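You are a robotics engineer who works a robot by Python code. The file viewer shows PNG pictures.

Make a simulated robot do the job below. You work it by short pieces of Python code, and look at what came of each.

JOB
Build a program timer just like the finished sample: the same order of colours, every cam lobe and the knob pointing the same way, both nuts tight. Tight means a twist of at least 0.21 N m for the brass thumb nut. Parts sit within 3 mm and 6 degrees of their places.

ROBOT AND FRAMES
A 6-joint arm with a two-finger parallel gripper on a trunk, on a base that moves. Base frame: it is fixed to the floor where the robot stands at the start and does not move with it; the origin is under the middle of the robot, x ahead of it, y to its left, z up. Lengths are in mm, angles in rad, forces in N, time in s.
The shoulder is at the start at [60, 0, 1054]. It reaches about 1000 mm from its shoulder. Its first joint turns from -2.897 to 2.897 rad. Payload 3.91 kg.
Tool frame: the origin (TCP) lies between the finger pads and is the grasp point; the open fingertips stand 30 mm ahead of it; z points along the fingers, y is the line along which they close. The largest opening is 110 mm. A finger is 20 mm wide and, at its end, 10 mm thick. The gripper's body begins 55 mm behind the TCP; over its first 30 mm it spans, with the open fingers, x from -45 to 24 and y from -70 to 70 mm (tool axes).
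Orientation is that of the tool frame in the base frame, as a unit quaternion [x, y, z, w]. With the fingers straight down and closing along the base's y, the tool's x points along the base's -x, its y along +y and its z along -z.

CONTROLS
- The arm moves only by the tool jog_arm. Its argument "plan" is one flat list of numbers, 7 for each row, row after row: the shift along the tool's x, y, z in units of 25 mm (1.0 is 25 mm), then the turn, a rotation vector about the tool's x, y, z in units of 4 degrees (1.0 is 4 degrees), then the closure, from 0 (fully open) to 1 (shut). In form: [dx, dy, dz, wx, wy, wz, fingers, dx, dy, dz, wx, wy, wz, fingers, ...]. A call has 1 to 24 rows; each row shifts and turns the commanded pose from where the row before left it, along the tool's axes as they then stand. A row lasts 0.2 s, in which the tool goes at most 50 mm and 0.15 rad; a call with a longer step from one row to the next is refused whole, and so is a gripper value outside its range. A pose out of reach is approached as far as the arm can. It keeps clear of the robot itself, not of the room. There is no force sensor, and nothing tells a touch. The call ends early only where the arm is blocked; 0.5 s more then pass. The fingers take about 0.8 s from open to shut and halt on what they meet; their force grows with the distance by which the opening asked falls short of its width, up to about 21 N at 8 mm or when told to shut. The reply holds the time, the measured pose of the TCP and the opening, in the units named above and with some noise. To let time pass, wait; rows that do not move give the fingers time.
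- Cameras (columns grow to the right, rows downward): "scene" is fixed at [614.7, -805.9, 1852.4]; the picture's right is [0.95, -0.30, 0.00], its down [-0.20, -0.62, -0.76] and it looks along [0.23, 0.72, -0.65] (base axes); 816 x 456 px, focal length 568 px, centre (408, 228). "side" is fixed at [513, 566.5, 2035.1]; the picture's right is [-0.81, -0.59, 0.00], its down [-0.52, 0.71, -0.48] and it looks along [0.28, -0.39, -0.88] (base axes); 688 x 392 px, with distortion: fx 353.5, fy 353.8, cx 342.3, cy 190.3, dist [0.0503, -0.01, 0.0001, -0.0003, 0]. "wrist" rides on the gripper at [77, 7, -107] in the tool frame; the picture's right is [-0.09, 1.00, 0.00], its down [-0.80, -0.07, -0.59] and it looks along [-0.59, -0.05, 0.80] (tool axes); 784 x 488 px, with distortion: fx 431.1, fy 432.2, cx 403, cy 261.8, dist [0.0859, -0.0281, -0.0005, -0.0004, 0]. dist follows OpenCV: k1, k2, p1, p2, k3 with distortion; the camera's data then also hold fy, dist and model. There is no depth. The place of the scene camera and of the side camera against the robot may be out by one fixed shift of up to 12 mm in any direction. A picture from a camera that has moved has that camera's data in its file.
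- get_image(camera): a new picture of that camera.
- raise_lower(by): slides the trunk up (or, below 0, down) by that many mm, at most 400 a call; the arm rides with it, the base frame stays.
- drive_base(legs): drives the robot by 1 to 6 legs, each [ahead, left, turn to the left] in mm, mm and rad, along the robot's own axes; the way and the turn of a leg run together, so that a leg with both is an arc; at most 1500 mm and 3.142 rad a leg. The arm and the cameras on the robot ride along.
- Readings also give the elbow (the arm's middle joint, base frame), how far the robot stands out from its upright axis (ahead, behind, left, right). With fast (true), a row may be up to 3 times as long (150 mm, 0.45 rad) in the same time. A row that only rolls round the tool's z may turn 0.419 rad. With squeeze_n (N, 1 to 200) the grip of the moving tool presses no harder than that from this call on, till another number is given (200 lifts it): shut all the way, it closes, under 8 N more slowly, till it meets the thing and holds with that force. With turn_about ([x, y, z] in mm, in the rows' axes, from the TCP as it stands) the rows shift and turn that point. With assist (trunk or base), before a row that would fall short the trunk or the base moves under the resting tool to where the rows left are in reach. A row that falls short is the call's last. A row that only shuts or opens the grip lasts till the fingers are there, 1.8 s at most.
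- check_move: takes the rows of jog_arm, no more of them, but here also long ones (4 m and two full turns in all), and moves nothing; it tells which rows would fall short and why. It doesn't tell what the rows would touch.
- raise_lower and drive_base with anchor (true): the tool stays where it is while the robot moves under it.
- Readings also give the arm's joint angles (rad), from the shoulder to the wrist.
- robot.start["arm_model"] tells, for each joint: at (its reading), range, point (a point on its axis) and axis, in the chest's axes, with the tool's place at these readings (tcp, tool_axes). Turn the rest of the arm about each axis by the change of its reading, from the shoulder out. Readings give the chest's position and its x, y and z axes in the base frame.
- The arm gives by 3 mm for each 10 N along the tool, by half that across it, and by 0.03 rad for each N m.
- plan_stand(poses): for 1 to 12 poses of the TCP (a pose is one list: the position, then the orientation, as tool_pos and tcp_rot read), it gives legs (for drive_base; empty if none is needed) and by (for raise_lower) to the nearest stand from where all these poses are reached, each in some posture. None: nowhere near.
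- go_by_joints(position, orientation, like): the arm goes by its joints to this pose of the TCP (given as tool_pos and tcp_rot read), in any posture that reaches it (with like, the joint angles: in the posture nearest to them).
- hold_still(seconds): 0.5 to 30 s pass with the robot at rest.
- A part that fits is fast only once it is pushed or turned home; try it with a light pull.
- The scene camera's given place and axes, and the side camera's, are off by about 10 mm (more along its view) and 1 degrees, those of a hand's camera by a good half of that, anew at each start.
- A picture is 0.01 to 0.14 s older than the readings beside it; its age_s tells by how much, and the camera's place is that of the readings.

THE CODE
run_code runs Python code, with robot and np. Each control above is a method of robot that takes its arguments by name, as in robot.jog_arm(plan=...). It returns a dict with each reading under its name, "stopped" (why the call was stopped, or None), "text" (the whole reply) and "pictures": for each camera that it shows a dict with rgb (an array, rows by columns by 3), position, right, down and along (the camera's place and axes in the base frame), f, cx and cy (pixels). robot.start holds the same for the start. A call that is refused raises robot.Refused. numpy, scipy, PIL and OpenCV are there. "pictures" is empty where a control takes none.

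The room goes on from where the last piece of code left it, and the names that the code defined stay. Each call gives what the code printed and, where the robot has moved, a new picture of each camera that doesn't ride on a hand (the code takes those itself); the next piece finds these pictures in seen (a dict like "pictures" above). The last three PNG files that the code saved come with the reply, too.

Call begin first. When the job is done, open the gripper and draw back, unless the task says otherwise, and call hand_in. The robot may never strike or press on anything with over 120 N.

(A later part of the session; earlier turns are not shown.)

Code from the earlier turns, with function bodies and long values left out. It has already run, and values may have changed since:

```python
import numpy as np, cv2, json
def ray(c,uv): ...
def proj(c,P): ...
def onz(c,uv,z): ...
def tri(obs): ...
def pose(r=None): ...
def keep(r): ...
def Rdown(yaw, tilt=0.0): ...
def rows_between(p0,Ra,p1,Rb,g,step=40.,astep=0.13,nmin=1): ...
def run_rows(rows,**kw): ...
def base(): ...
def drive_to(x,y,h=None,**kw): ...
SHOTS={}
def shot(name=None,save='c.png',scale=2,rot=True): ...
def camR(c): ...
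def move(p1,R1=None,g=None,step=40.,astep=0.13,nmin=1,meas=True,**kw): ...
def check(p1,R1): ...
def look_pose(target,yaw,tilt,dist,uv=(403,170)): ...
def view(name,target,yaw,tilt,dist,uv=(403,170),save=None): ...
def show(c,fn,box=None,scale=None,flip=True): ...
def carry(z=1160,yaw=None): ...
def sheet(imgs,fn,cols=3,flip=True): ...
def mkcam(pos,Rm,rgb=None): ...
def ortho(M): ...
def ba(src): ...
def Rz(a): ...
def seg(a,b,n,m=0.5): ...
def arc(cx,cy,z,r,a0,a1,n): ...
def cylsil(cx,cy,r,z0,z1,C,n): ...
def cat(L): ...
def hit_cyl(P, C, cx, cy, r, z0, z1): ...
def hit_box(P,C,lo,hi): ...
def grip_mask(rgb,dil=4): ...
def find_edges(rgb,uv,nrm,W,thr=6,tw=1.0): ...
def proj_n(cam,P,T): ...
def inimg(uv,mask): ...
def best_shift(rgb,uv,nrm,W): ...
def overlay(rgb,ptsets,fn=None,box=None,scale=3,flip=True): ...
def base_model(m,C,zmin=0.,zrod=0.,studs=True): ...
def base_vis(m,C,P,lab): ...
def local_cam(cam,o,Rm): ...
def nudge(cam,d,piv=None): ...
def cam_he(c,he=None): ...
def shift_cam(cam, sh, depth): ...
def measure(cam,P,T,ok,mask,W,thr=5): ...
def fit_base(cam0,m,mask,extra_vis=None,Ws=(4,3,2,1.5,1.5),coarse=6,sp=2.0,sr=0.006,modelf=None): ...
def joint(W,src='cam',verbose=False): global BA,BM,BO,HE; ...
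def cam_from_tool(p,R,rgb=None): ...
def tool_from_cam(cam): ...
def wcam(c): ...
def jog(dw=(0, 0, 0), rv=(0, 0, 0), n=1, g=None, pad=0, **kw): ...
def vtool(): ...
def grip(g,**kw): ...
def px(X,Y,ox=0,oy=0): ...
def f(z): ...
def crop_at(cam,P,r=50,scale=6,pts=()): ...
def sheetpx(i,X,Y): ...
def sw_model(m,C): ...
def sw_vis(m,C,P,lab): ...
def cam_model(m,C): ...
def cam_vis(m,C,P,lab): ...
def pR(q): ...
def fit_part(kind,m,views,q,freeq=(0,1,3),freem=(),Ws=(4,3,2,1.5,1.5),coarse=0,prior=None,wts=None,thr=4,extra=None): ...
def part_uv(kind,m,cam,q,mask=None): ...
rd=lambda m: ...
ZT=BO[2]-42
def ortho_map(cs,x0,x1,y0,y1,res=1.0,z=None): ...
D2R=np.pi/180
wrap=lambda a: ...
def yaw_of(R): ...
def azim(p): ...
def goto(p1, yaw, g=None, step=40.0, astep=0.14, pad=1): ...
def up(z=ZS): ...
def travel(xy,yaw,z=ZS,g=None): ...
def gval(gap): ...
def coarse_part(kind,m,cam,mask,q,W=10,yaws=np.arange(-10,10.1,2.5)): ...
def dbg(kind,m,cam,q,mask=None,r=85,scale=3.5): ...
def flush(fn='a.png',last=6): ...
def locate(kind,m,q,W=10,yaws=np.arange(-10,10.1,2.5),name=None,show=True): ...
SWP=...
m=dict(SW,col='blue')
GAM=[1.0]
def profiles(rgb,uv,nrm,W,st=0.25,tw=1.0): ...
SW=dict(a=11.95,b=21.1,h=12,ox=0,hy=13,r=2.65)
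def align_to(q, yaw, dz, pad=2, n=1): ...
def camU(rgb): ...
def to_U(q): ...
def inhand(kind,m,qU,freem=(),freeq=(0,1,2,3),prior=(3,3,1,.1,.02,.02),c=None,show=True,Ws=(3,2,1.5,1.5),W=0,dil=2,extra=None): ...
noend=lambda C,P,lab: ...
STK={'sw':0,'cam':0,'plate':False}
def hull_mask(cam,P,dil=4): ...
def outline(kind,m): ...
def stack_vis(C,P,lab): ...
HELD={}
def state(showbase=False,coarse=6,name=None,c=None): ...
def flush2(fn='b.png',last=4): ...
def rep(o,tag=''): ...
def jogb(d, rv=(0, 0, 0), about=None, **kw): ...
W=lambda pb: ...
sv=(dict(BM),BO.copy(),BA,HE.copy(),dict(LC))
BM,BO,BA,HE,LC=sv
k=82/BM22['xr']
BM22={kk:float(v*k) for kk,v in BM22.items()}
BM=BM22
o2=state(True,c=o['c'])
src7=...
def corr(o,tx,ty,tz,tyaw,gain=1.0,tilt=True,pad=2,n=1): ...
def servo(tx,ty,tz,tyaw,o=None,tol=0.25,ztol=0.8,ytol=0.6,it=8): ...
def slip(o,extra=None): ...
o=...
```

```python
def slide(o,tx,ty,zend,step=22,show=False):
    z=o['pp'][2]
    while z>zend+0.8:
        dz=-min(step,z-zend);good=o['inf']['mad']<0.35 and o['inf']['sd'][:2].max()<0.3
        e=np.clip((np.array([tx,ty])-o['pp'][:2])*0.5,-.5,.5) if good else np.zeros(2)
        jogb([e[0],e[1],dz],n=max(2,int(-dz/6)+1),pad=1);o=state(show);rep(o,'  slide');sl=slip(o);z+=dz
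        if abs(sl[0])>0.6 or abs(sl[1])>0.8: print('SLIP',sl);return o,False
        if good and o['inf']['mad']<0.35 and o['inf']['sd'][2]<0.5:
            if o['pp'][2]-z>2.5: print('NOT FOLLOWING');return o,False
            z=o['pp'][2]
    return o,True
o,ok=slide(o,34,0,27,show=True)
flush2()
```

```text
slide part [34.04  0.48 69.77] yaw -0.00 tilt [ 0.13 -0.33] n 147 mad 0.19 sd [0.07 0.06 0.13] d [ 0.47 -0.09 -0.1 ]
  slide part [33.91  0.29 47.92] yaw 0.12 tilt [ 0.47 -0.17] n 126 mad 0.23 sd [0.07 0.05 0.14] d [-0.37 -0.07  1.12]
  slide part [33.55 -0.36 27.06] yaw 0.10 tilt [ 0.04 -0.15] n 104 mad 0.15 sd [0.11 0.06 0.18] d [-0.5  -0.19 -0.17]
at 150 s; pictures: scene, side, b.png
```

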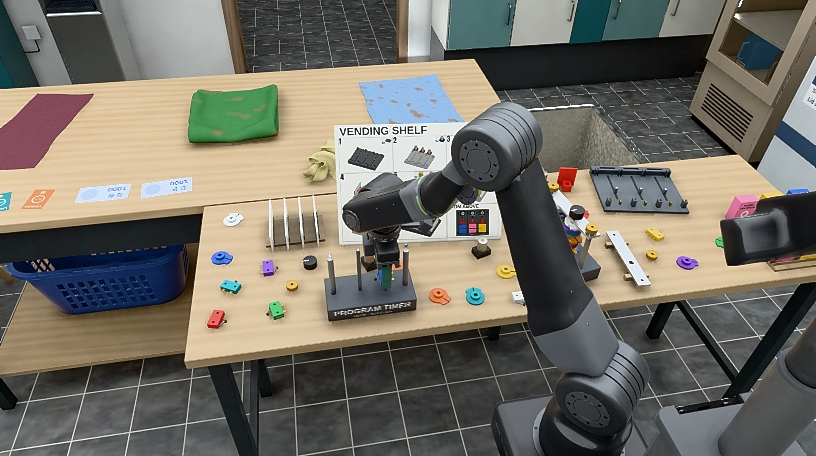

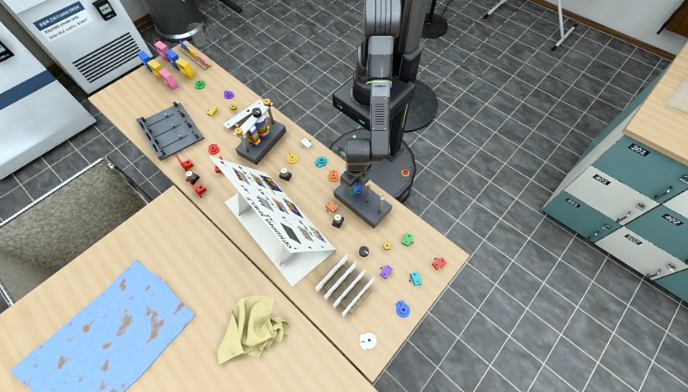

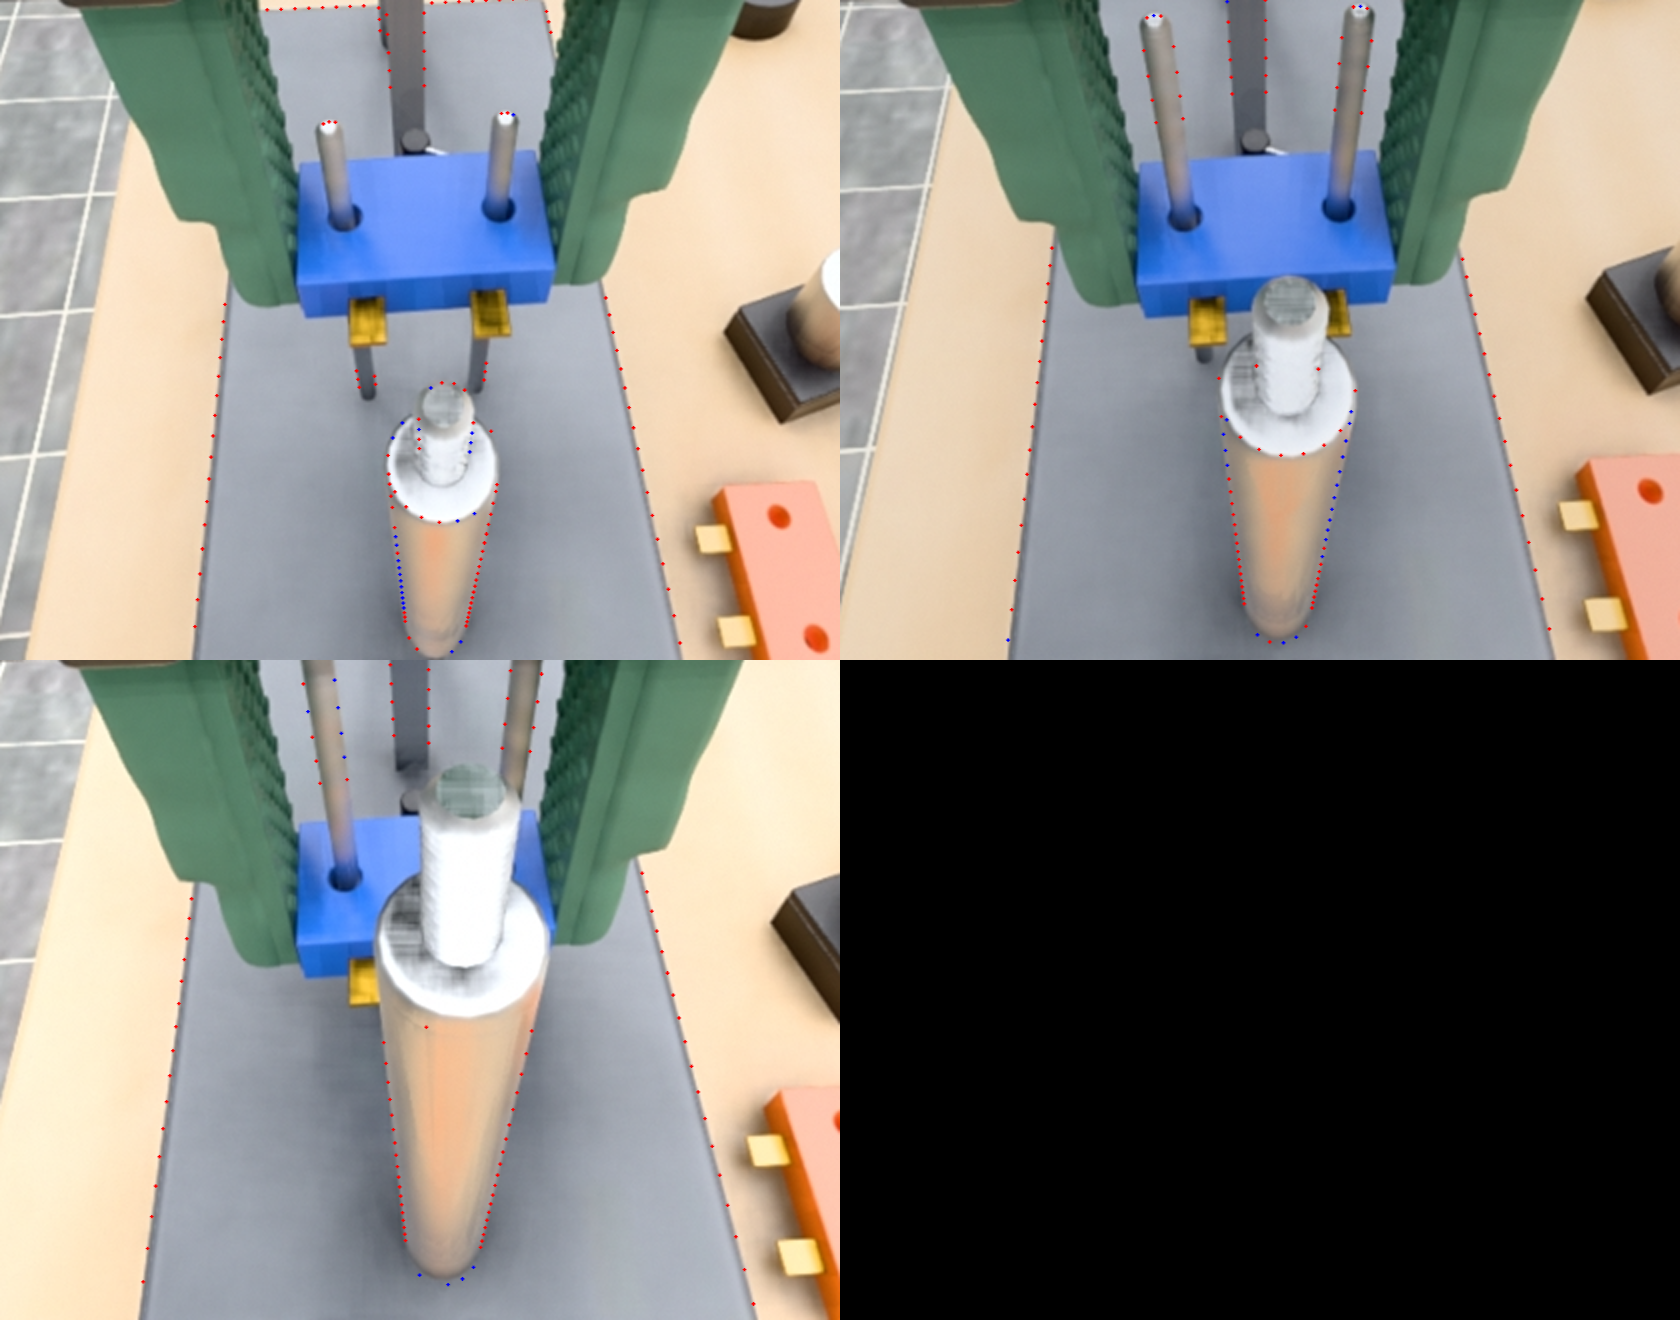

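```python
def release(gap,rise_to=185):
    grip(gval(gap));keep(robot.hold_still(seconds=0.6));h=dict(HELD);HELD.clear()
    p,R=pose();jog([0,0,BO[2]+rise_to-p[2]],n=max(2,int((BO[2]+rise_to-p[2])/20)+1),pad=1)
    return h
def verify(kind,m,qb,o=None):
    o=o or state();cam=o['cam'];mask=grip_mask(cam['rgb'],3)
    ex=None
    def ex(C,P,lab):
        Pw=P@pR(qb).T+qb[:3];Cw=cam['position'];ok=np.ones(len(P),bool)
        for x_,y_,r_,h_ in[(82,0,7.5,108),(82,0,4,126),(-82,0,7.5,108),(-82,0,4,126),(-22,0,6,126),(34,13,3,107),(34,-13,3,107)]: ok&=~hit_cyl(Pw,Cw,x_,y_,r_,qb[2]+12.5,h_)
        return ok&~np.char.startswith(lab,'hole')&~np.char.startswith(lab,'bot')&~np.char.startswith(lab,'dbot')
    q,_,inf=fit_part(kind,m,[(cam,mask)],qb,freeq=(0,1,2,3),Ws=(4,3,2,1.5),extra=ex,prior=[.7,.7,10,.1,1,1])
    print('  SEATED at',q[:3],'yaw %.1f'%np.degrees(wrap(q[3])),'expected z',qb[2],'n',inf['n'],'mad %.2f'%inf['mad']);dbg(kind,m,cam,q,mask,r=100)
    return q,inf
h=release(54);STK['sw']=1
o=state(True);rep(o);verify('sw',m,np.array([34,0,0,0,0,0.]),o)
flush();flush2()
```

```text
part [ 34.83  -0.2  185.72] yaw 0.00 tilt 0.0 n 302 mad 0.19 sd [0.09 0.04 0.2 ] d [ 0.04 -0.47  0.66]
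  SEATED at [33.38 -0.17 -2.6 ] yaw 0.5 expected z 0.0 n 62 mad 0.15
at 154 s; pictures: scene, side, a.png, b.png
```

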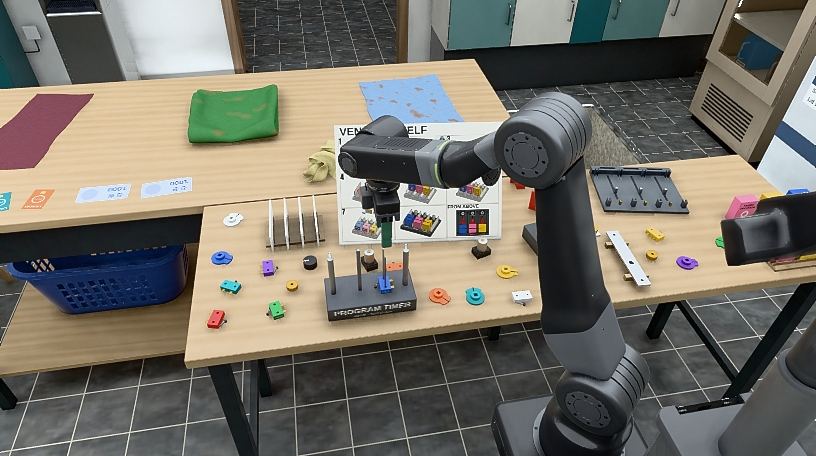

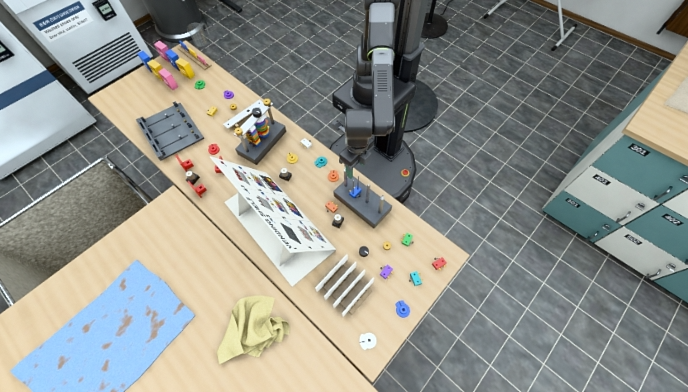

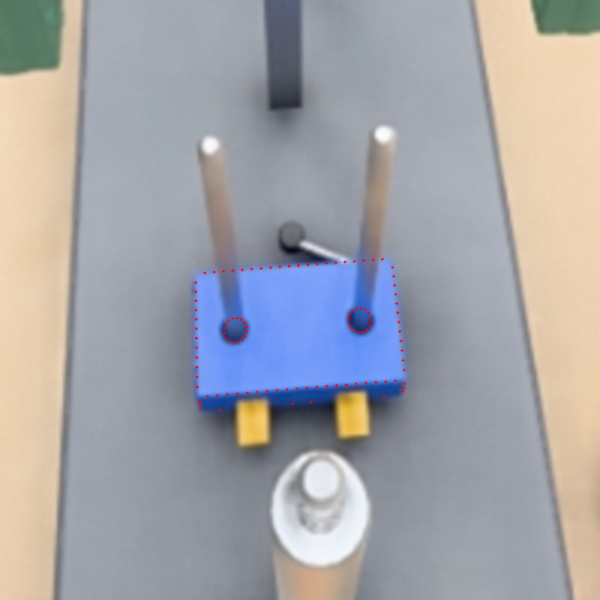

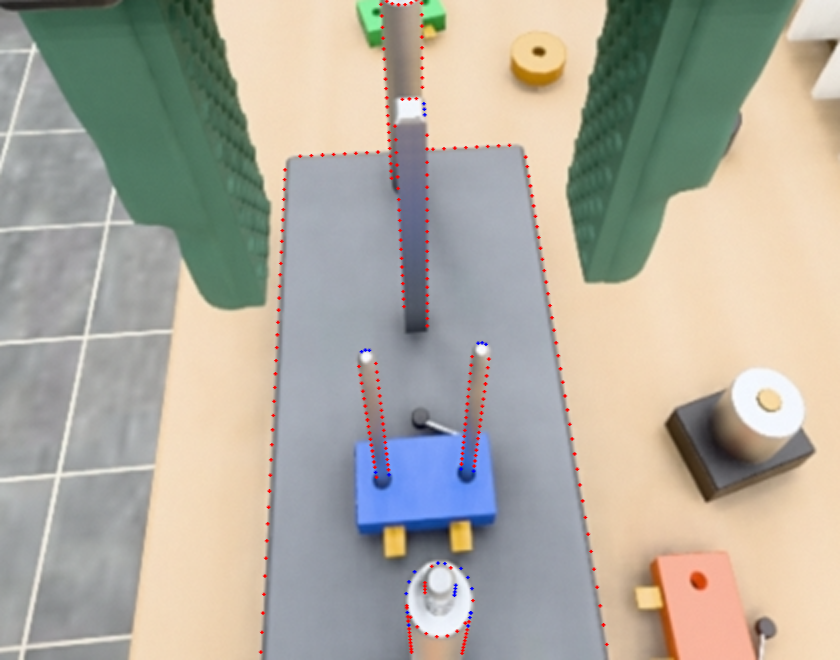

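```python
src8=r'''
def pick_sw(col,flip,gap=60,stop=False,Wc=14,look=60):
    # flip: camera on the terminals' side
    x_,y_,a_=SWP[col];q=np.array([x_,y_,ZT,a_*D2R,0,0]);m=dict(SW,col=col);off=np.pi if flip else 0
    travel((x_,y_),q[3]+off,g=gval(gap))
    goto([x_,y_,ZT+30+look],q[3]+off,pad=2,step=30)
    q,inf,c=locate('sw',m,q,W=Wc);assert inf['mad']<0.6 and inf['n']>70 and abs(q[2]-ZT)<4
    if stop: return q,m,off,c
    return pick_sw2(q,m,off)
def pick_sw2(q,m,off):
    align_to(q,q[3]+off,30+20)
    q,inf,c=locate('sw',m,q,W=6,yaws=[0],show=False);assert inf['mad']<0.6 and inf['n']>70 and abs(q[2]-ZT)<4
    q[2]=(q[2]+ZT)/2
    align_to(q,q[3]+off,30+2.2)
    q,inf,c=locate('sw',m,q,W=6,yaws=[0],name='pre',show=False)
    qU=to_U(q)
    if abs(qU[1])>1.2 or abs(qU[0])>2 or not -33.8<qU[2]<-31:
        align_to(q,q[3]+off,30+2.2);q,inf,c=locate('sw',m,q,W=4,yaws=[0],name='pre',show=False);qU=to_U(q)
    qa,_,inf,c=inhand('sw',m,qU,freem=['a','b','r'],c=c,prior=(3,3,3,.1,1,1),show=False)
    qb,_,inf,c=inhand('sw',dict(m,b=21.0),qU,freem=['r'],c=c,prior=(3,3,3,.1,1,1))
    grip(gval(46));g=grip(1.0);assert 39<g<43,g
    jog([0,0,25],n=3,pad=1)
    qU=np.r_[qa[0],0,(qa[2]+qb[2])/2,off,0,0]
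    qU,m2,inf,c=inhand('sw',m,qU,freem=['a','r'],freeq=(0,1,3),extra=noend,W=4)
    assert inf['mad']<0.45
    HELD.clear();HELD.update(kind='sw',m=m2,q=qU,extra=noend,off=off)
def thread(tx,ty,top,tyaw,depth=5.5,show=False):
    qU=HELD['q'];yaw=BA+tyaw-qU[3];o_=Rz(tyaw-qU[3])@qU[:3]
    pt=W(np.array([tx,ty,top+22])-o_)
    travel(pt[:2],yaw);goto(pt,yaw,pad=2,step=25)
    o=state(show);rep(o,'  hover');assert o['inf']['mad']<0.4 and o['inf']['n']>60
    sl=slip(o)
    if abs(sl[:2]).max()>0.25: print('  moved in hand',sl);raise RuntimeError('moved in hand')
    return thread2(o,tx,ty,top,tyaw,depth,show)
def thread2(o,tx,ty,top,tyaw,depth=5.5,show=False,stages=((10,1.0),(5,0.7),(3,0.5),(1.8,0.4))):
    for k,(dz,gain) in enumerate(stages):
        corr(o,tx,ty,top+dz,tyaw,gain=gain,tilt=k<2,pad=2);o=state();rep(o,'  near');assert o['inf']['mad']<0.4 and o['inf']['n']>60
    for k in range(4):
        e=np.array([tx,ty])-o['pp'][:2]
        if abs(e).max()<0.45: break
        jogb(np.r_[e*0.45,0],pad=2);o=state();rep(o,'  trim')
    z=o['pp'][2]
    while z>top-depth:
        e=np.clip((np.array([tx,ty])-o['pp'][:2])*0.25,-.2,.2)
        jogb([e[0],e[1],-1.8],pad=1);z-=1.8;o=state();sl=slip(o);rep(o,'  in lag %.1f slip %.2f'%(o['pp'][2]-z,sl[0]))
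        if o['pp'][2]-z>1.9 or abs(sl[0])>0.35:
            print('BLOCKED');jogb([0,0,top+3-z],pad=1);return state(True),False
    return o,True
def place_sw():
    n=STK['sw'];m=HELD['m']
    o,ok=thread(34,0,106.3,0.)
    if not ok: return False
    zmin=27 if HELD['off'] else 44
    o,ok=slide(o,34,0,max(zmin,12*n+1.0))
    if not ok: return False
    release(54);STK['sw']=n+1
    o=state(True);verify('sw',m,np.array([34,0,12.*n,0,0,0.]),o);return True
'''
open('vis8.py','w').write(src8);exec(src8)
pick_sw('yellow',True);flush()
```

```text
part [1593.15   55.11  848.96] -167.92 n 106 mad 0.19 sd [0.14 0.05 0.33] in tool [-3.68 -1.87 90.22]
  part [1593.68   55.14  850.32] -168.1 n 106 mad 0.24 sd [0.12 0.04 0.23] in tool [ 0.67 -0.24 50.18]
  part [1593.15   56.26  850.4 ] -167.99 n 106 mad 0.25 sd [0.12 0.04 0.2 ] in tool [ 0.6  -0.39 30.8 ]
  part [1593.58   54.69  849.17] -168.09 n 106 mad 0.26 sd [0.12 0.04 0.19] in tool [-0.09  0.3  32.84]
  in hand [ -0.36   0.36 -31.95] [179.75   0.     0.  ] {'a': 11.92, 'b': 20.93, 'r': 2.86} n 106 mad 0.15 sd [0.24 0.03 0.4 ]
  in hand [ -0.16   0.35 -32.29] [179.76   0.     0.  ] {'r': 2.86} n 106 mad 0.16 sd [0.11 0.03 0.18]
  in hand [ -0.18   0.04 -32.12] [180.13   0.     0.  ] {'a': 12.04, 'r': 2.76} n 76 mad 0.13 sd [0.03 0.04 0.  ]
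at 167 s; pictures: scene, side, a.png
```

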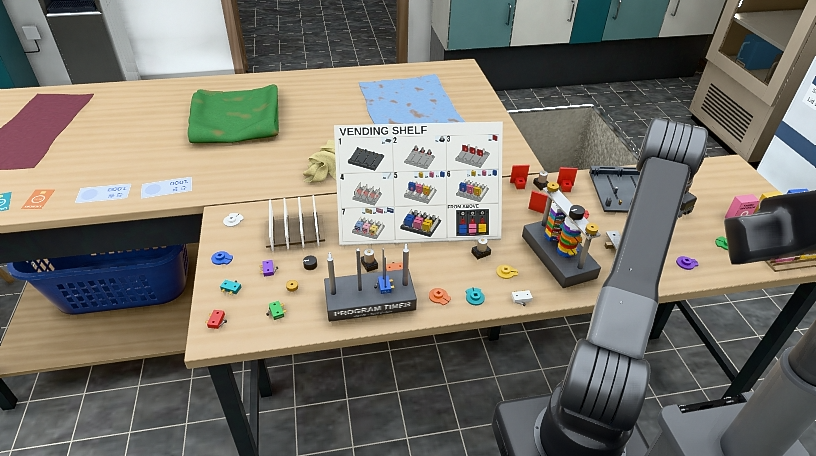

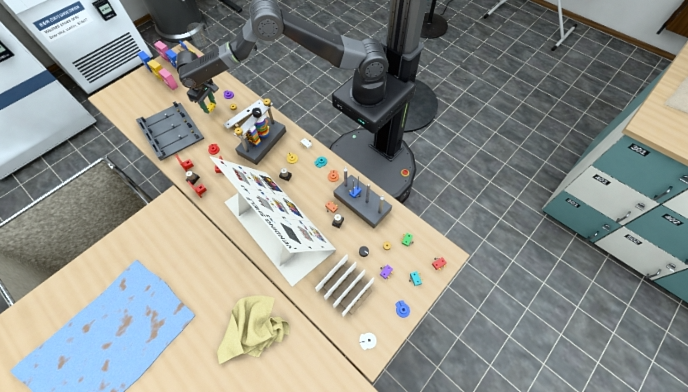

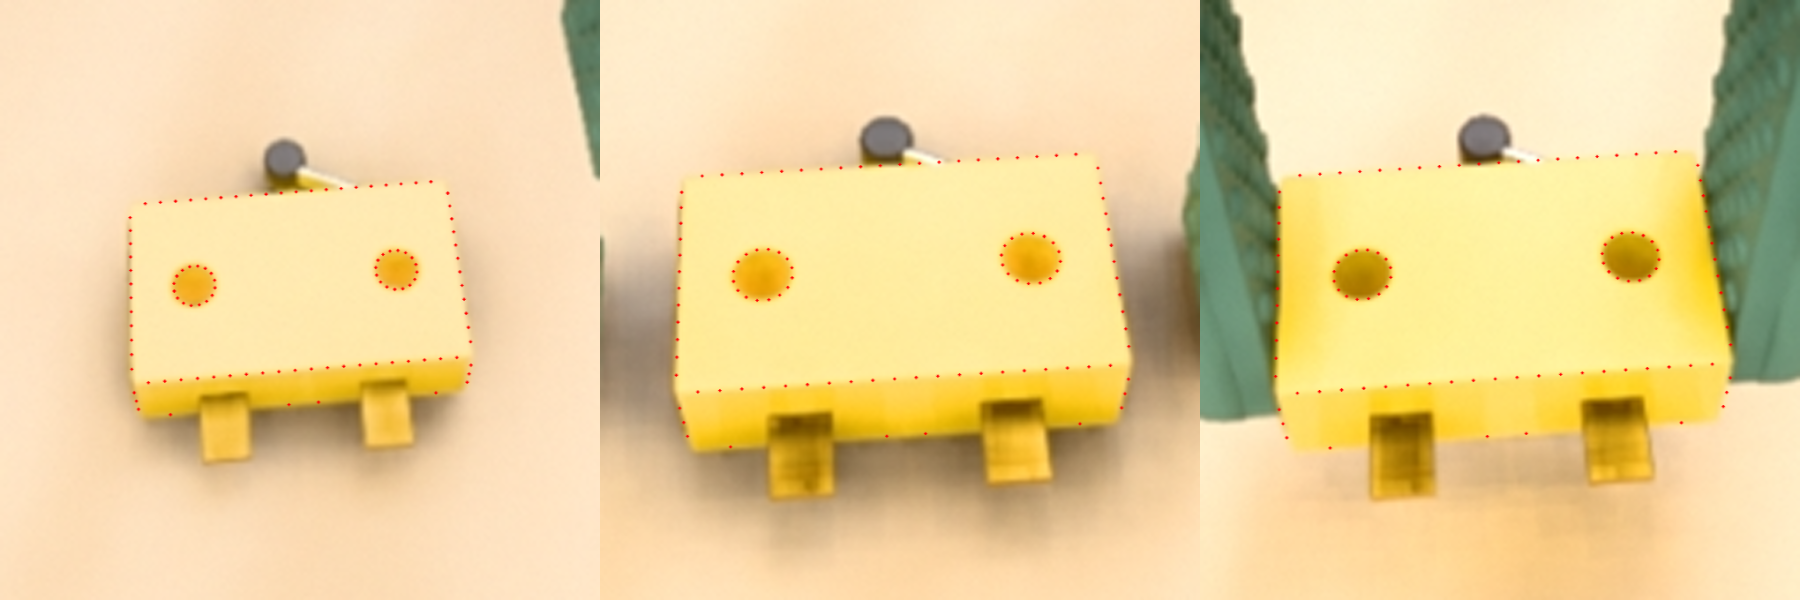

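```python
SW=dict(a=11.97,b=20.95,h=12,ox=0,hy=13,r=2.8)
print(place_sw());flush();flush2()
```

```text
hover part [ 33.16  -0.37 127.38] yaw 0.12 tilt [ 0.07 -0.18] n 177 mad 0.21 sd [0.08 0.06 0.24] d [ 0.58  1.02 -0.66]
  near part [ 33.23   0.53 116.73] yaw 0.07 tilt [-0.14 -0.12] n 186 mad 0.18 sd [0.08 0.05 0.2 ] d [-0.04 -0.02  0.76]
  near part [ 34.76  -0.3  111.65] yaw 0.07 tilt [-0.02 -0.08] n 185 mad 0.20 sd [0.08 0.05 0.2 ] d [-0.13  0.54 -0.95]
  near part [ 34.39   0.42 108.89] yaw 0.03 tilt [ 0.04 -0.14] n 185 mad 0.22 sd [0.08 0.05 0.2 ] d [-0.16 -0.77 -0.07]
  near part [ 33.1   -0.   108.15] yaw 0.13 tilt [-0.15 -0.07] n 182 mad 0.22 sd [0.1  0.06 0.19] d [0.4  0.27 0.37]
  trim part [ 33.14   0.02 108.16] yaw 0.11 tilt [-0.16 -0.07] n 181 mad 0.20 sd [0.09 0.06 0.19] d [0.45 0.3  0.39]
  trim part [ 34.66   0.35 108.04] yaw 0.05 tilt [ 0.03 -0.12] n 181 mad 0.21 sd [0.08 0.05 0.2 ] d [ 0.41 -0.82 -0.63]
  trim part [ 33.74   0.07 108.4 ] yaw 0.09 tilt [-0.16 -0.1 ] n 183 mad 0.17 sd [0.08 0.05 0.19] d [-0.12 -0.78 -0.48]
  in lag -0.0 slip -0.05 part [ 33.97  -0.32 106.57] yaw 0.05 tilt [ 0.01 -0.16] n 183 mad 0.21 sd [0.08 0.05 0.19] d [ 0.82  0.25 -0.6 ]
  in lag -0.6 slip -0.03 part [ 34.22  -0.25 104.21] yaw 0.05 tilt [ 0.04 -0.14] n 179 mad 0.24 sd [0.08 0.05 0.2 ] d [-0.7   0.7   0.75]
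  in lag -0.4 slip -0.04 part [ 33.82  -0.5  102.61] yaw 0.07 tilt [ 0.   -0.17] n 174 mad 0.22 sd [0.07 0.06 0.19] d [-1.14  0.02  0.13]
  in lag -0.2 slip -0.03 part [ 34.24  -0.29 101.  ] yaw 0.09 tilt [-0.01 -0.08] n 175 mad 0.25 sd [0.07 0.06 0.2 ] d [-0.01 -0.6   0.31]
  in lag -0.7 slip -0.05 part [34.46 -0.2  98.72] yaw 0.03 tilt [-0.01 -0.18] n 166 mad 0.19 sd [0.07 0.06 0.18] d [-0.83 -1.07  0.43]
  slide part [33.74  0.59 77.62] yaw 0.07 tilt [-0.05 -0.1 ] n 147 mad 0.26 sd [0.07 0.05 0.17] d [ 0.46 -0.43  0.81]
  slide part [33.79 -0.64 55.61] yaw 0.16 tilt [ 0.36 -0.1 ] n 128 mad 0.29 sd [0.07 0.05 0.17] d [0.38 0.11 1.84]
  slide part [33.56 -0.18 33.66] yaw 0.18 tilt [ 0.56 -0.04] n 117 mad 0.19 sd [0.06 0.05 0.18] d [ 0.81 -0.07  0.8 ]
  slide part [33.37  0.2  26.68] yaw 0.16 tilt [-0.01 -0.05] n 108 mad 0.14 sd [0.1  0.05 0.16] d [-0.78 -1.12 -0.12]
  SEATED at [34.25  0.68 12.95] yaw 0.1 expected z 12.0 n 62 mad 0.15
True
at 191 s; pictures: scene, side, a.png, b.png
```

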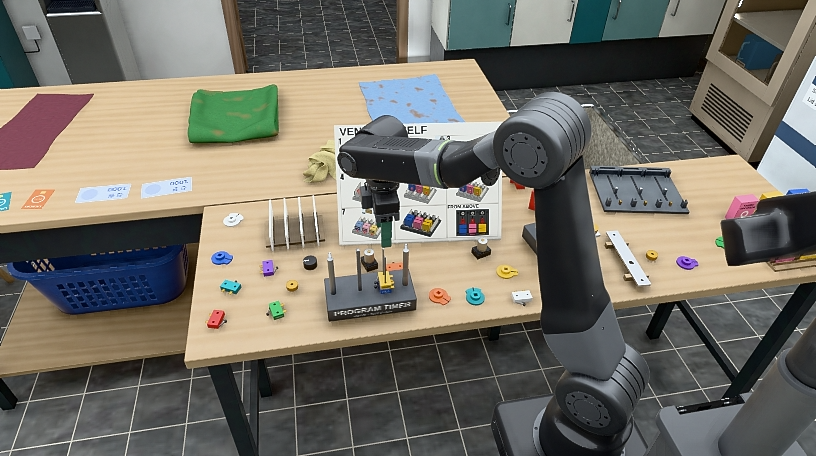

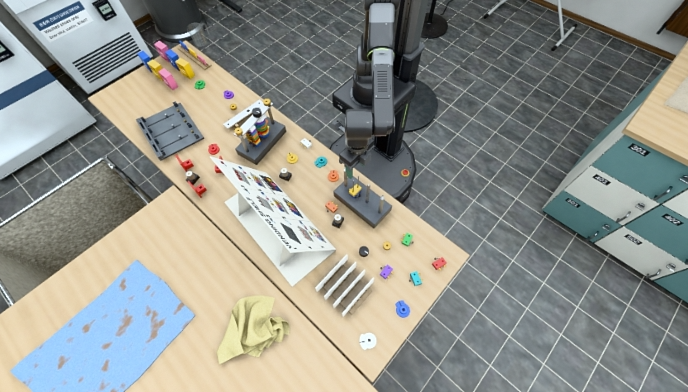

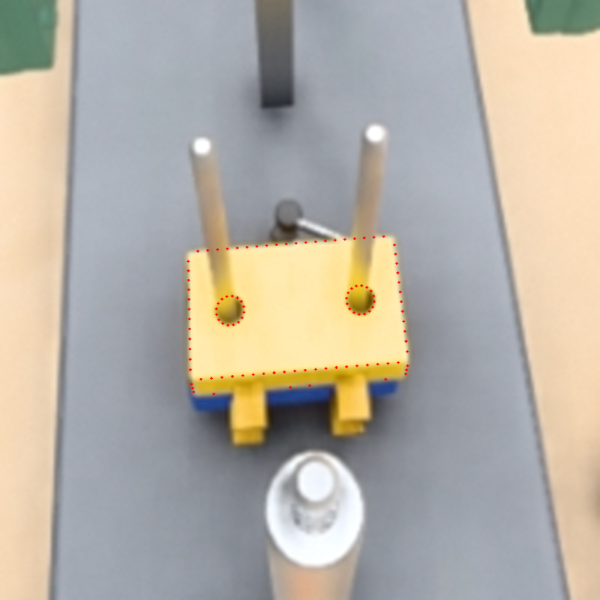

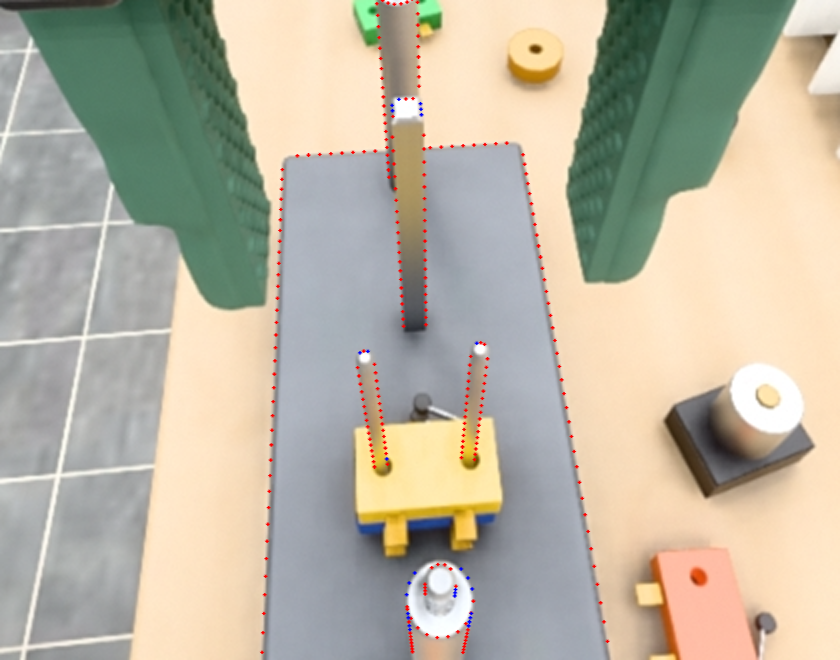

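```python
up(1100);drive_to(800,-440)
pick_sw('red',True);flush()
```

```text
base [ 802.5  -442.6     1.45]
  part [470.54  92.39 850.58] 155.88 n 106 mad 0.16 sd [0.12 0.08 0.34] in tool [ 1.83  1.31 89.72]
  part [470.23  91.49 849.98] 155.81 n 106 mad 0.19 sd [0.11 0.08 0.24] in tool [-0.91 -0.5  49.92]
  part [470.86  91.99 849.96] 155.72 n 106 mad 0.22 sd [0.11 0.07 0.22] in tool [ 0.01  0.08 32.34]
  in hand [ -0.4    0.13 -31.72] [179.74   0.     0.  ] {'a': 11.97, 'b': 20.74, 'r': 2.85} n 106 mad 0.14 sd [0.23 0.03 0.37]
  in hand [ -0.06   0.1  -32.29] [179.76   0.     0.  ] {'r': 2.86} n 106 mad 0.23 sd [0.15 0.05 0.26]
  in hand [ -0.12   0.06 -32.01] [180.07   0.     0.  ] {'a': 11.94, 'r': 2.86} n 76 mad 0.12 sd [0.03 0.04 0.  ]
at 207 s; pictures: scene, side, a.png
```

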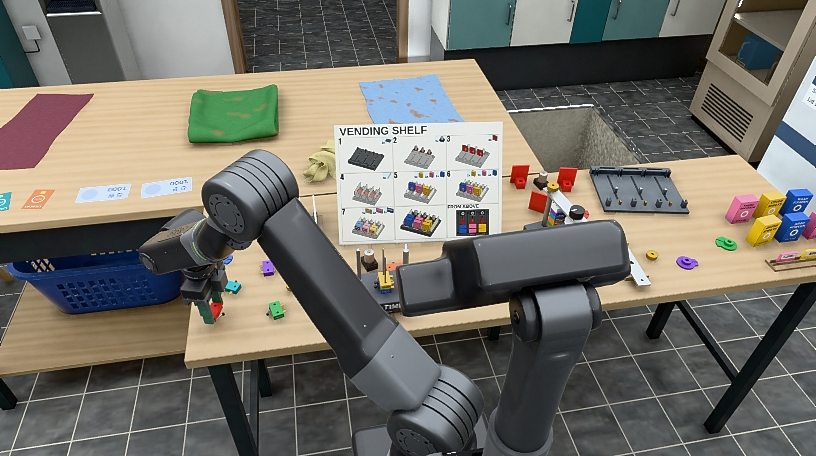

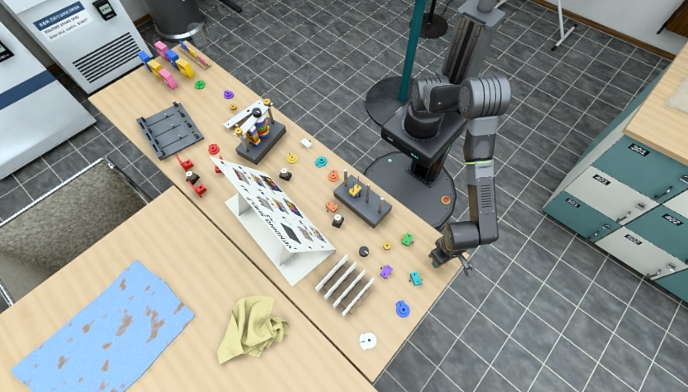

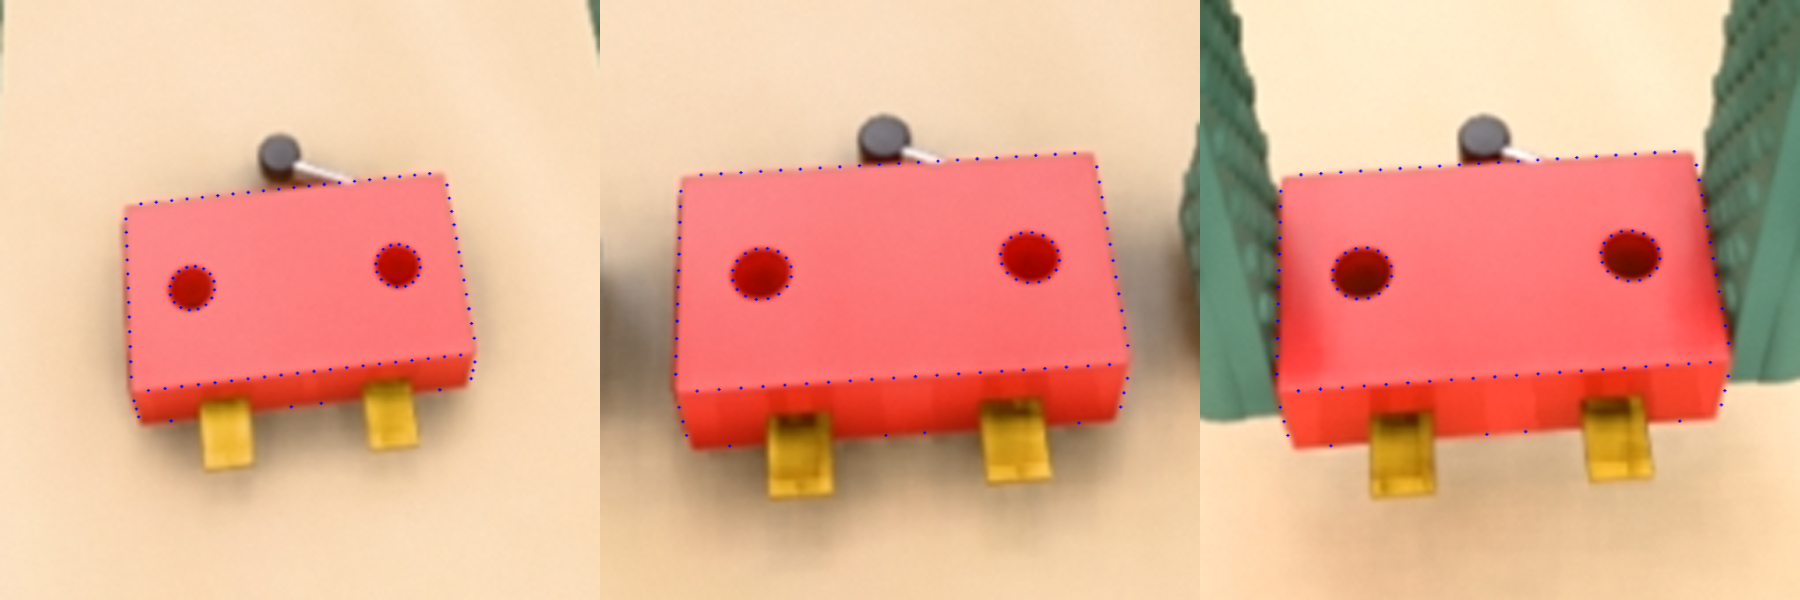

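```python
ok=place_sw();print(ok)
if ok: pick_sw('green',False)
flush();flush2()
```

```text
hover part [ 33.34   1.39 127.99] yaw -0.06 tilt [-0.02 -0.13] n 168 mad 0.21 sd [0.08 0.06 0.25] d [ 0.46  0.26 -0.16]
  near part [ 33.81   0.26 116.58] yaw -0.11 tilt [-0.24 -0.15] n 176 mad 0.20 sd [0.09 0.06 0.2 ] d [-1.2   0.   -0.29]
  near part [ 34.14   0.28 111.34] yaw 0.30 tilt [-0.05  0.28] n 157 mad 0.24 sd [0.08 0.06 0.21] d [-1.59  0.54 -0.51]
  near part [ 33.97  -0.18 108.9 ] yaw -0.29 tilt [-0.06  0.26] n 171 mad 0.24 sd [0.08 0.05 0.21] d [-0.27 -0.51 -0.55]
  near part [ 32.97  -0.21 108.44] yaw 0.31 tilt [-0.3  0.4] n 157 mad 0.18 sd [0.1  0.06 0.2 ] d [-0.39  0.11 -0.08]
  trim part [ 34.54   0.41 108.71] yaw 0.26 tilt [-0.08  0.35] n 157 mad 0.22 sd [0.07 0.06 0.21] d [-0.73  0.44 -0.68]
  trim part [ 34.48   0.33 108.67] yaw 0.22 tilt [-0.08  0.32] n 155 mad 0.23 sd [0.08 0.06 0.21] d [-0.69  0.4  -0.71]
  trim part [ 34.1    0.23 108.07] yaw 0.26 tilt [-0.09  0.36] n 157 mad 0.22 sd [0.07 0.06 0.21] d [-0.51  0.64 -1.03]
  in lag 0.5 slip 0.05 part [ 33.79   0.21 106.77] yaw 0.30 tilt [-0.11  0.38] n 154 mad 0.18 sd [0.07 0.06 0.2 ] d [-1.89  0.36 -0.43]
  in lag 0.6 slip 0.03 part [ 34.37  -0.15 105.09] yaw 0.24 tilt [-0.09  0.29] n 164 mad 0.22 sd [0.08 0.06 0.2 ] d [-0.21  0.77 -0.07]
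  in lag 0.8 slip 0.02 part [ 33.33  -0.16 103.5 ] yaw 0.26 tilt [-0.29  0.34] n 162 mad 0.16 sd [0.1  0.05 0.18] d [-0.94  0.99  0.49]
  in lag 0.9 slip 0.02 part [ 34.63  -0.59 101.74] yaw 0.23 tilt [-0.1  0.3] n 159 mad 0.22 sd [0.08 0.05 0.2 ] d [-0.23  0.2  -0.53]
  in lag 0.8 slip 0.02 part [33.86  0.11 99.85] yaw 0.24 tilt [-0.29  0.4 ] n 147 mad 0.18 sd [0.09 0.06 0.18] d [ 0.16 -0.07  0.23]
  slide part [33.09 -0.41 77.8 ] yaw 0.26 tilt [-0.43  0.42] n 131 mad 0.16 sd [0.09 0.05 0.15] d [-0.44 -0.16  1.61]
  slide part [33.81  0.05 55.89] yaw 0.28 tilt [0.23 0.35] n 130 mad 0.25 sd [0.07 0.06 0.16] d [0.22 0.33 0.78]
  slide part [33.49  0.4  33.94] yaw 0.27 tilt [0.45 0.34] n 119 mad 0.23 sd [0.06 0.05 0.19] d [-0.78 -0.6   0.7 ]
  slide part [33.99 -0.02 27.88] yaw 0.26 tilt [-0.17  0.35] n 113 mad 0.16 sd [0.14 0.05 0.17] d [-0.54  0.88  0.47]
  slide part [33.7  -0.03 27.98] yaw 0.28 tilt [0.44 0.18] n 111 mad 0.23 sd [0.06 0.05 0.18] d [0.12 0.73 1.09]
  slide part [33.91 -0.07 27.78] yaw 0.29 tilt [-0.01 -0.05] n 109 mad 0.15 sd [0.12 0.05 0.18] d [-0.62  0.8   0.41]
  SEATED at [34.57 -0.03 26.73] yaw 0.4 expected z 24.0 n 62 mad 0.13
True
  part [602.25  79.87 850.78] 7.58 n 105 mad 0.20 sd [0.13 0.05 0.33] in tool [-0.59  3.84 87.72]
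  part [601.55  78.97 851.37] 7.54 n 105 mad 0.23 sd [0.13 0.04 0.24] in tool [ 0.83 -1.44 48.82]
  part [602.27  80.62 849.63] 7.62 n 105 mad 0.21 sd [0.12 0.04 0.21] in tool [-0.21  0.45 32.97]
  in hand [ -0.18   0.48 -32.19] [-0.11  0.    0.  ] {'a': 11.91, 'b': 20.75, 'r': 2.92} n 105 mad 0.13 sd [0.23 0.03 0.37]
  in hand [  0.39   0.47 -33.16] [-0.11  0.    0.  ] {'r': 2.93} n 105 mad 0.17 sd [0.12 0.04 0.2 ]
  in hand [ -0.36   0.07 -32.68] [0.21 0.   0.  ] {'a': 11.89, 'r': 2.9} n 75 mad 0.14 sd [0.03 0.04 0.  ]
at 246 s; pictures: scene, side, a.png, b.png
```

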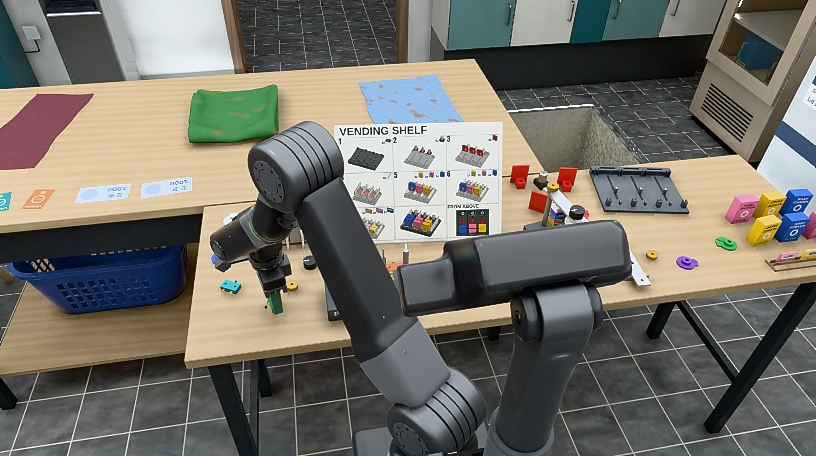

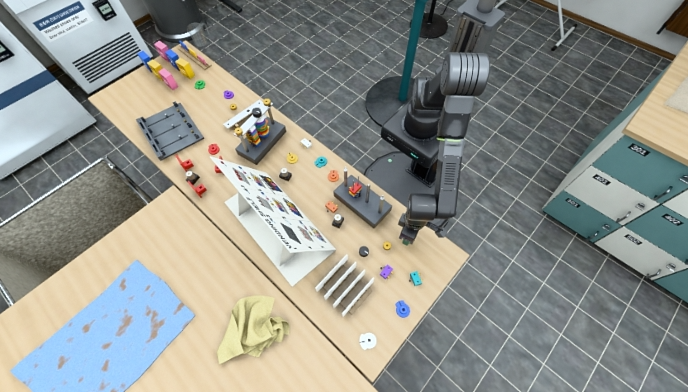

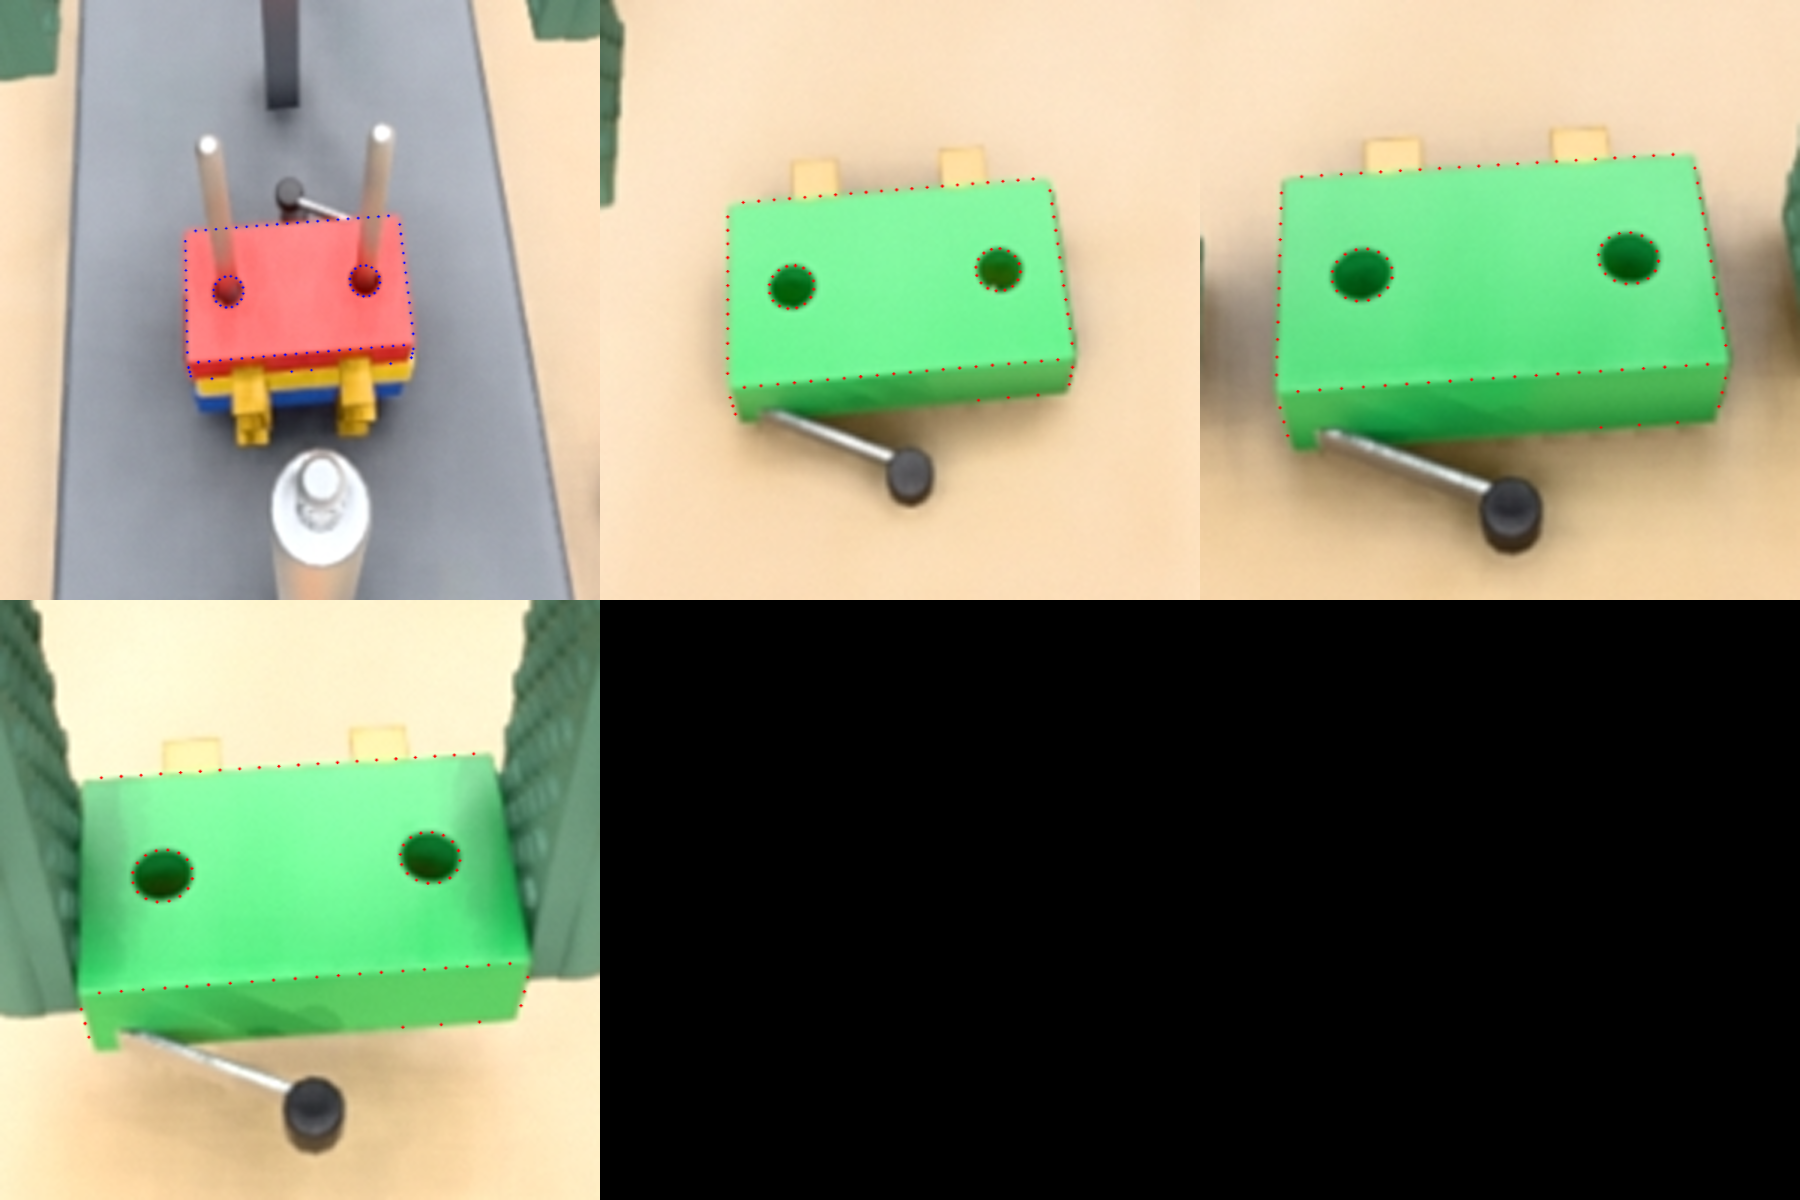

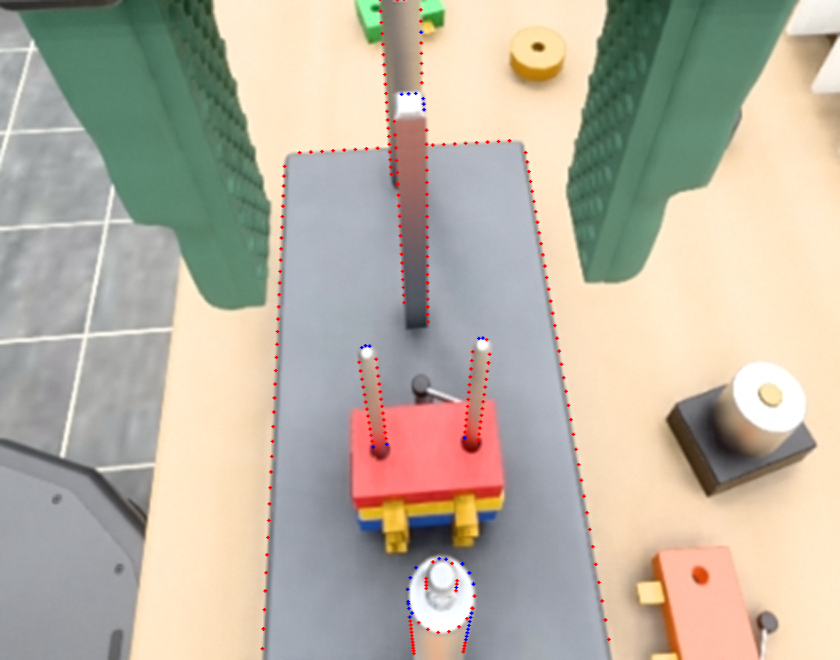

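```python
fl=lambda X,Y:np.array([784-(X+.5)/2-.5,350-(Y+.5)/2-.5])
S=lambda n:wcam(SHOTS[n])
nl=tri([(S('s1'),fl(841,348)),(S('s2'),fl(990,252)),(S('s3'),fl(962,166)),(S('s6'),fl(679,359)),(S('s7'),fl(520,294)),(S('s8'),fl(461,224))])
nr_=tri([(S('s1'),fl(757,116)),(S('s2'),fl(597,144)),(S('s3'),fl(452,205)),(S('s6'),fl(885,110)),(S('s7'),fl(1004,146))])
print(nl,nr_,np.linalg.norm(nl[0]-nr_[0]))
SO=np.r_[(nl[0]+nr_[0])[:2]/2,BO[2]];SA=np.arctan2(*(nr_[0]-nl[0])[[1,0]]);print(SO,SA)
def samp_vis(C,P,lab):
    ok=~np.char.startswith(lab,'rod')&~np.char.startswith(lab,'rtop')&~np.char.startswith(lab,'s')&~np.char.startswith(lab,'ptop')
    return ok&~hit_box(P,C,[10,-22.5,-1],[55,22.5,106])&~hit_cyl(P,C,-22,0,31.5,-1,106)&~hit_box(P,C,[-97,-16,105],[97,16,130])
SLC={};ims=[]
for n in['s1','s2','s3','s4','s5','s6','s7','s8','s9','p1']:
    SLC[n],inf=fit_base(local_cam(S(n),SO,Rz(SA)),BM,grip_mask(SHOTS[n]['rgb']),extra_vis=samp_vis,sp=1.5,sr=.003);print(n,inf['n'],round(inf['mad'],2),inf['d'][:3],inf['sd'][:3])
    if n in('s3','s9'):
        y_=21 if n=='s3' else -21
        ims.append(overlay(SHOTS[n]['rgb'],[(inf['uv'],(255,0,0)),(proj(SLC[n],[[x_,y_,12*k] for k in range(9) for x_ in(22,46)]),(0,0,0))],box=(260,60,540,350),scale=3))
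sheet(ims,'a.png',2,False)
up(1100)
pp,RR=look_pose(W([34,-21,20]),BA+np.pi/2,0.45,260,(403,90));print(pp,pp+RR.apply([0,0,33]))
```

```text
(array([1308.73,  -27.23, 1021.18]), [array([1.2, 0.6]), array([-0.9, -0.2]), array([-0. , -0.3]), array([-0.7, -0.2]), array([-0.9,  0.8]), array([ 0.9, -0.4])]) (array([1299.4 ,  135.58, 1021.01]), [array([1.1, 0.4]), array([-0.8, -0.1]), array([ 0.1, -0.5]), array([-0.9, -0.4]), array([0.1, 0.7])]) 163.06915550918401
[1304.07   54.17  891.8 ] 1.6280681778971722
s1 94 0.13 [-0.69  0.93  0.49] [0.75 0.22 0.31]
s2 84 0.15 [-1.44  1.11 -0.02] [0.21 0.4  0.44]
s3 127 0.16 [-0.04  1.32 -0.13] [0.12 0.21 0.14]
s4 122 0.12 [-0.71 -0.15 -0.24] [0.11 0.19 0.17]
s5 56 0.12 [-0.55  0.42 -0.98] [0.44 0.52 0.66]
s6 45 0.15 [-0.05  0.34 -1.23] [1.03 0.72 1.01]
s7 78 0.12 [ 0.2  -0.05 -0.17] [0.12 0.32 0.3 ]
s8 117 0.18 [-0.93  0.09 -0.85] [0.12 0.18 0.14]
s9 126 0.16 [-1.09  0.16 -0.76] [0.13 0.23 0.11]
p1 58 0.16 [-1.78 -0.29 -0.13] [0.21 0.41 0.49]
[ 837.95  -26.69 1046.37] [ 839.69  -12.44 1016.65]
at 247 s; pictures: scene, side, a.png
```

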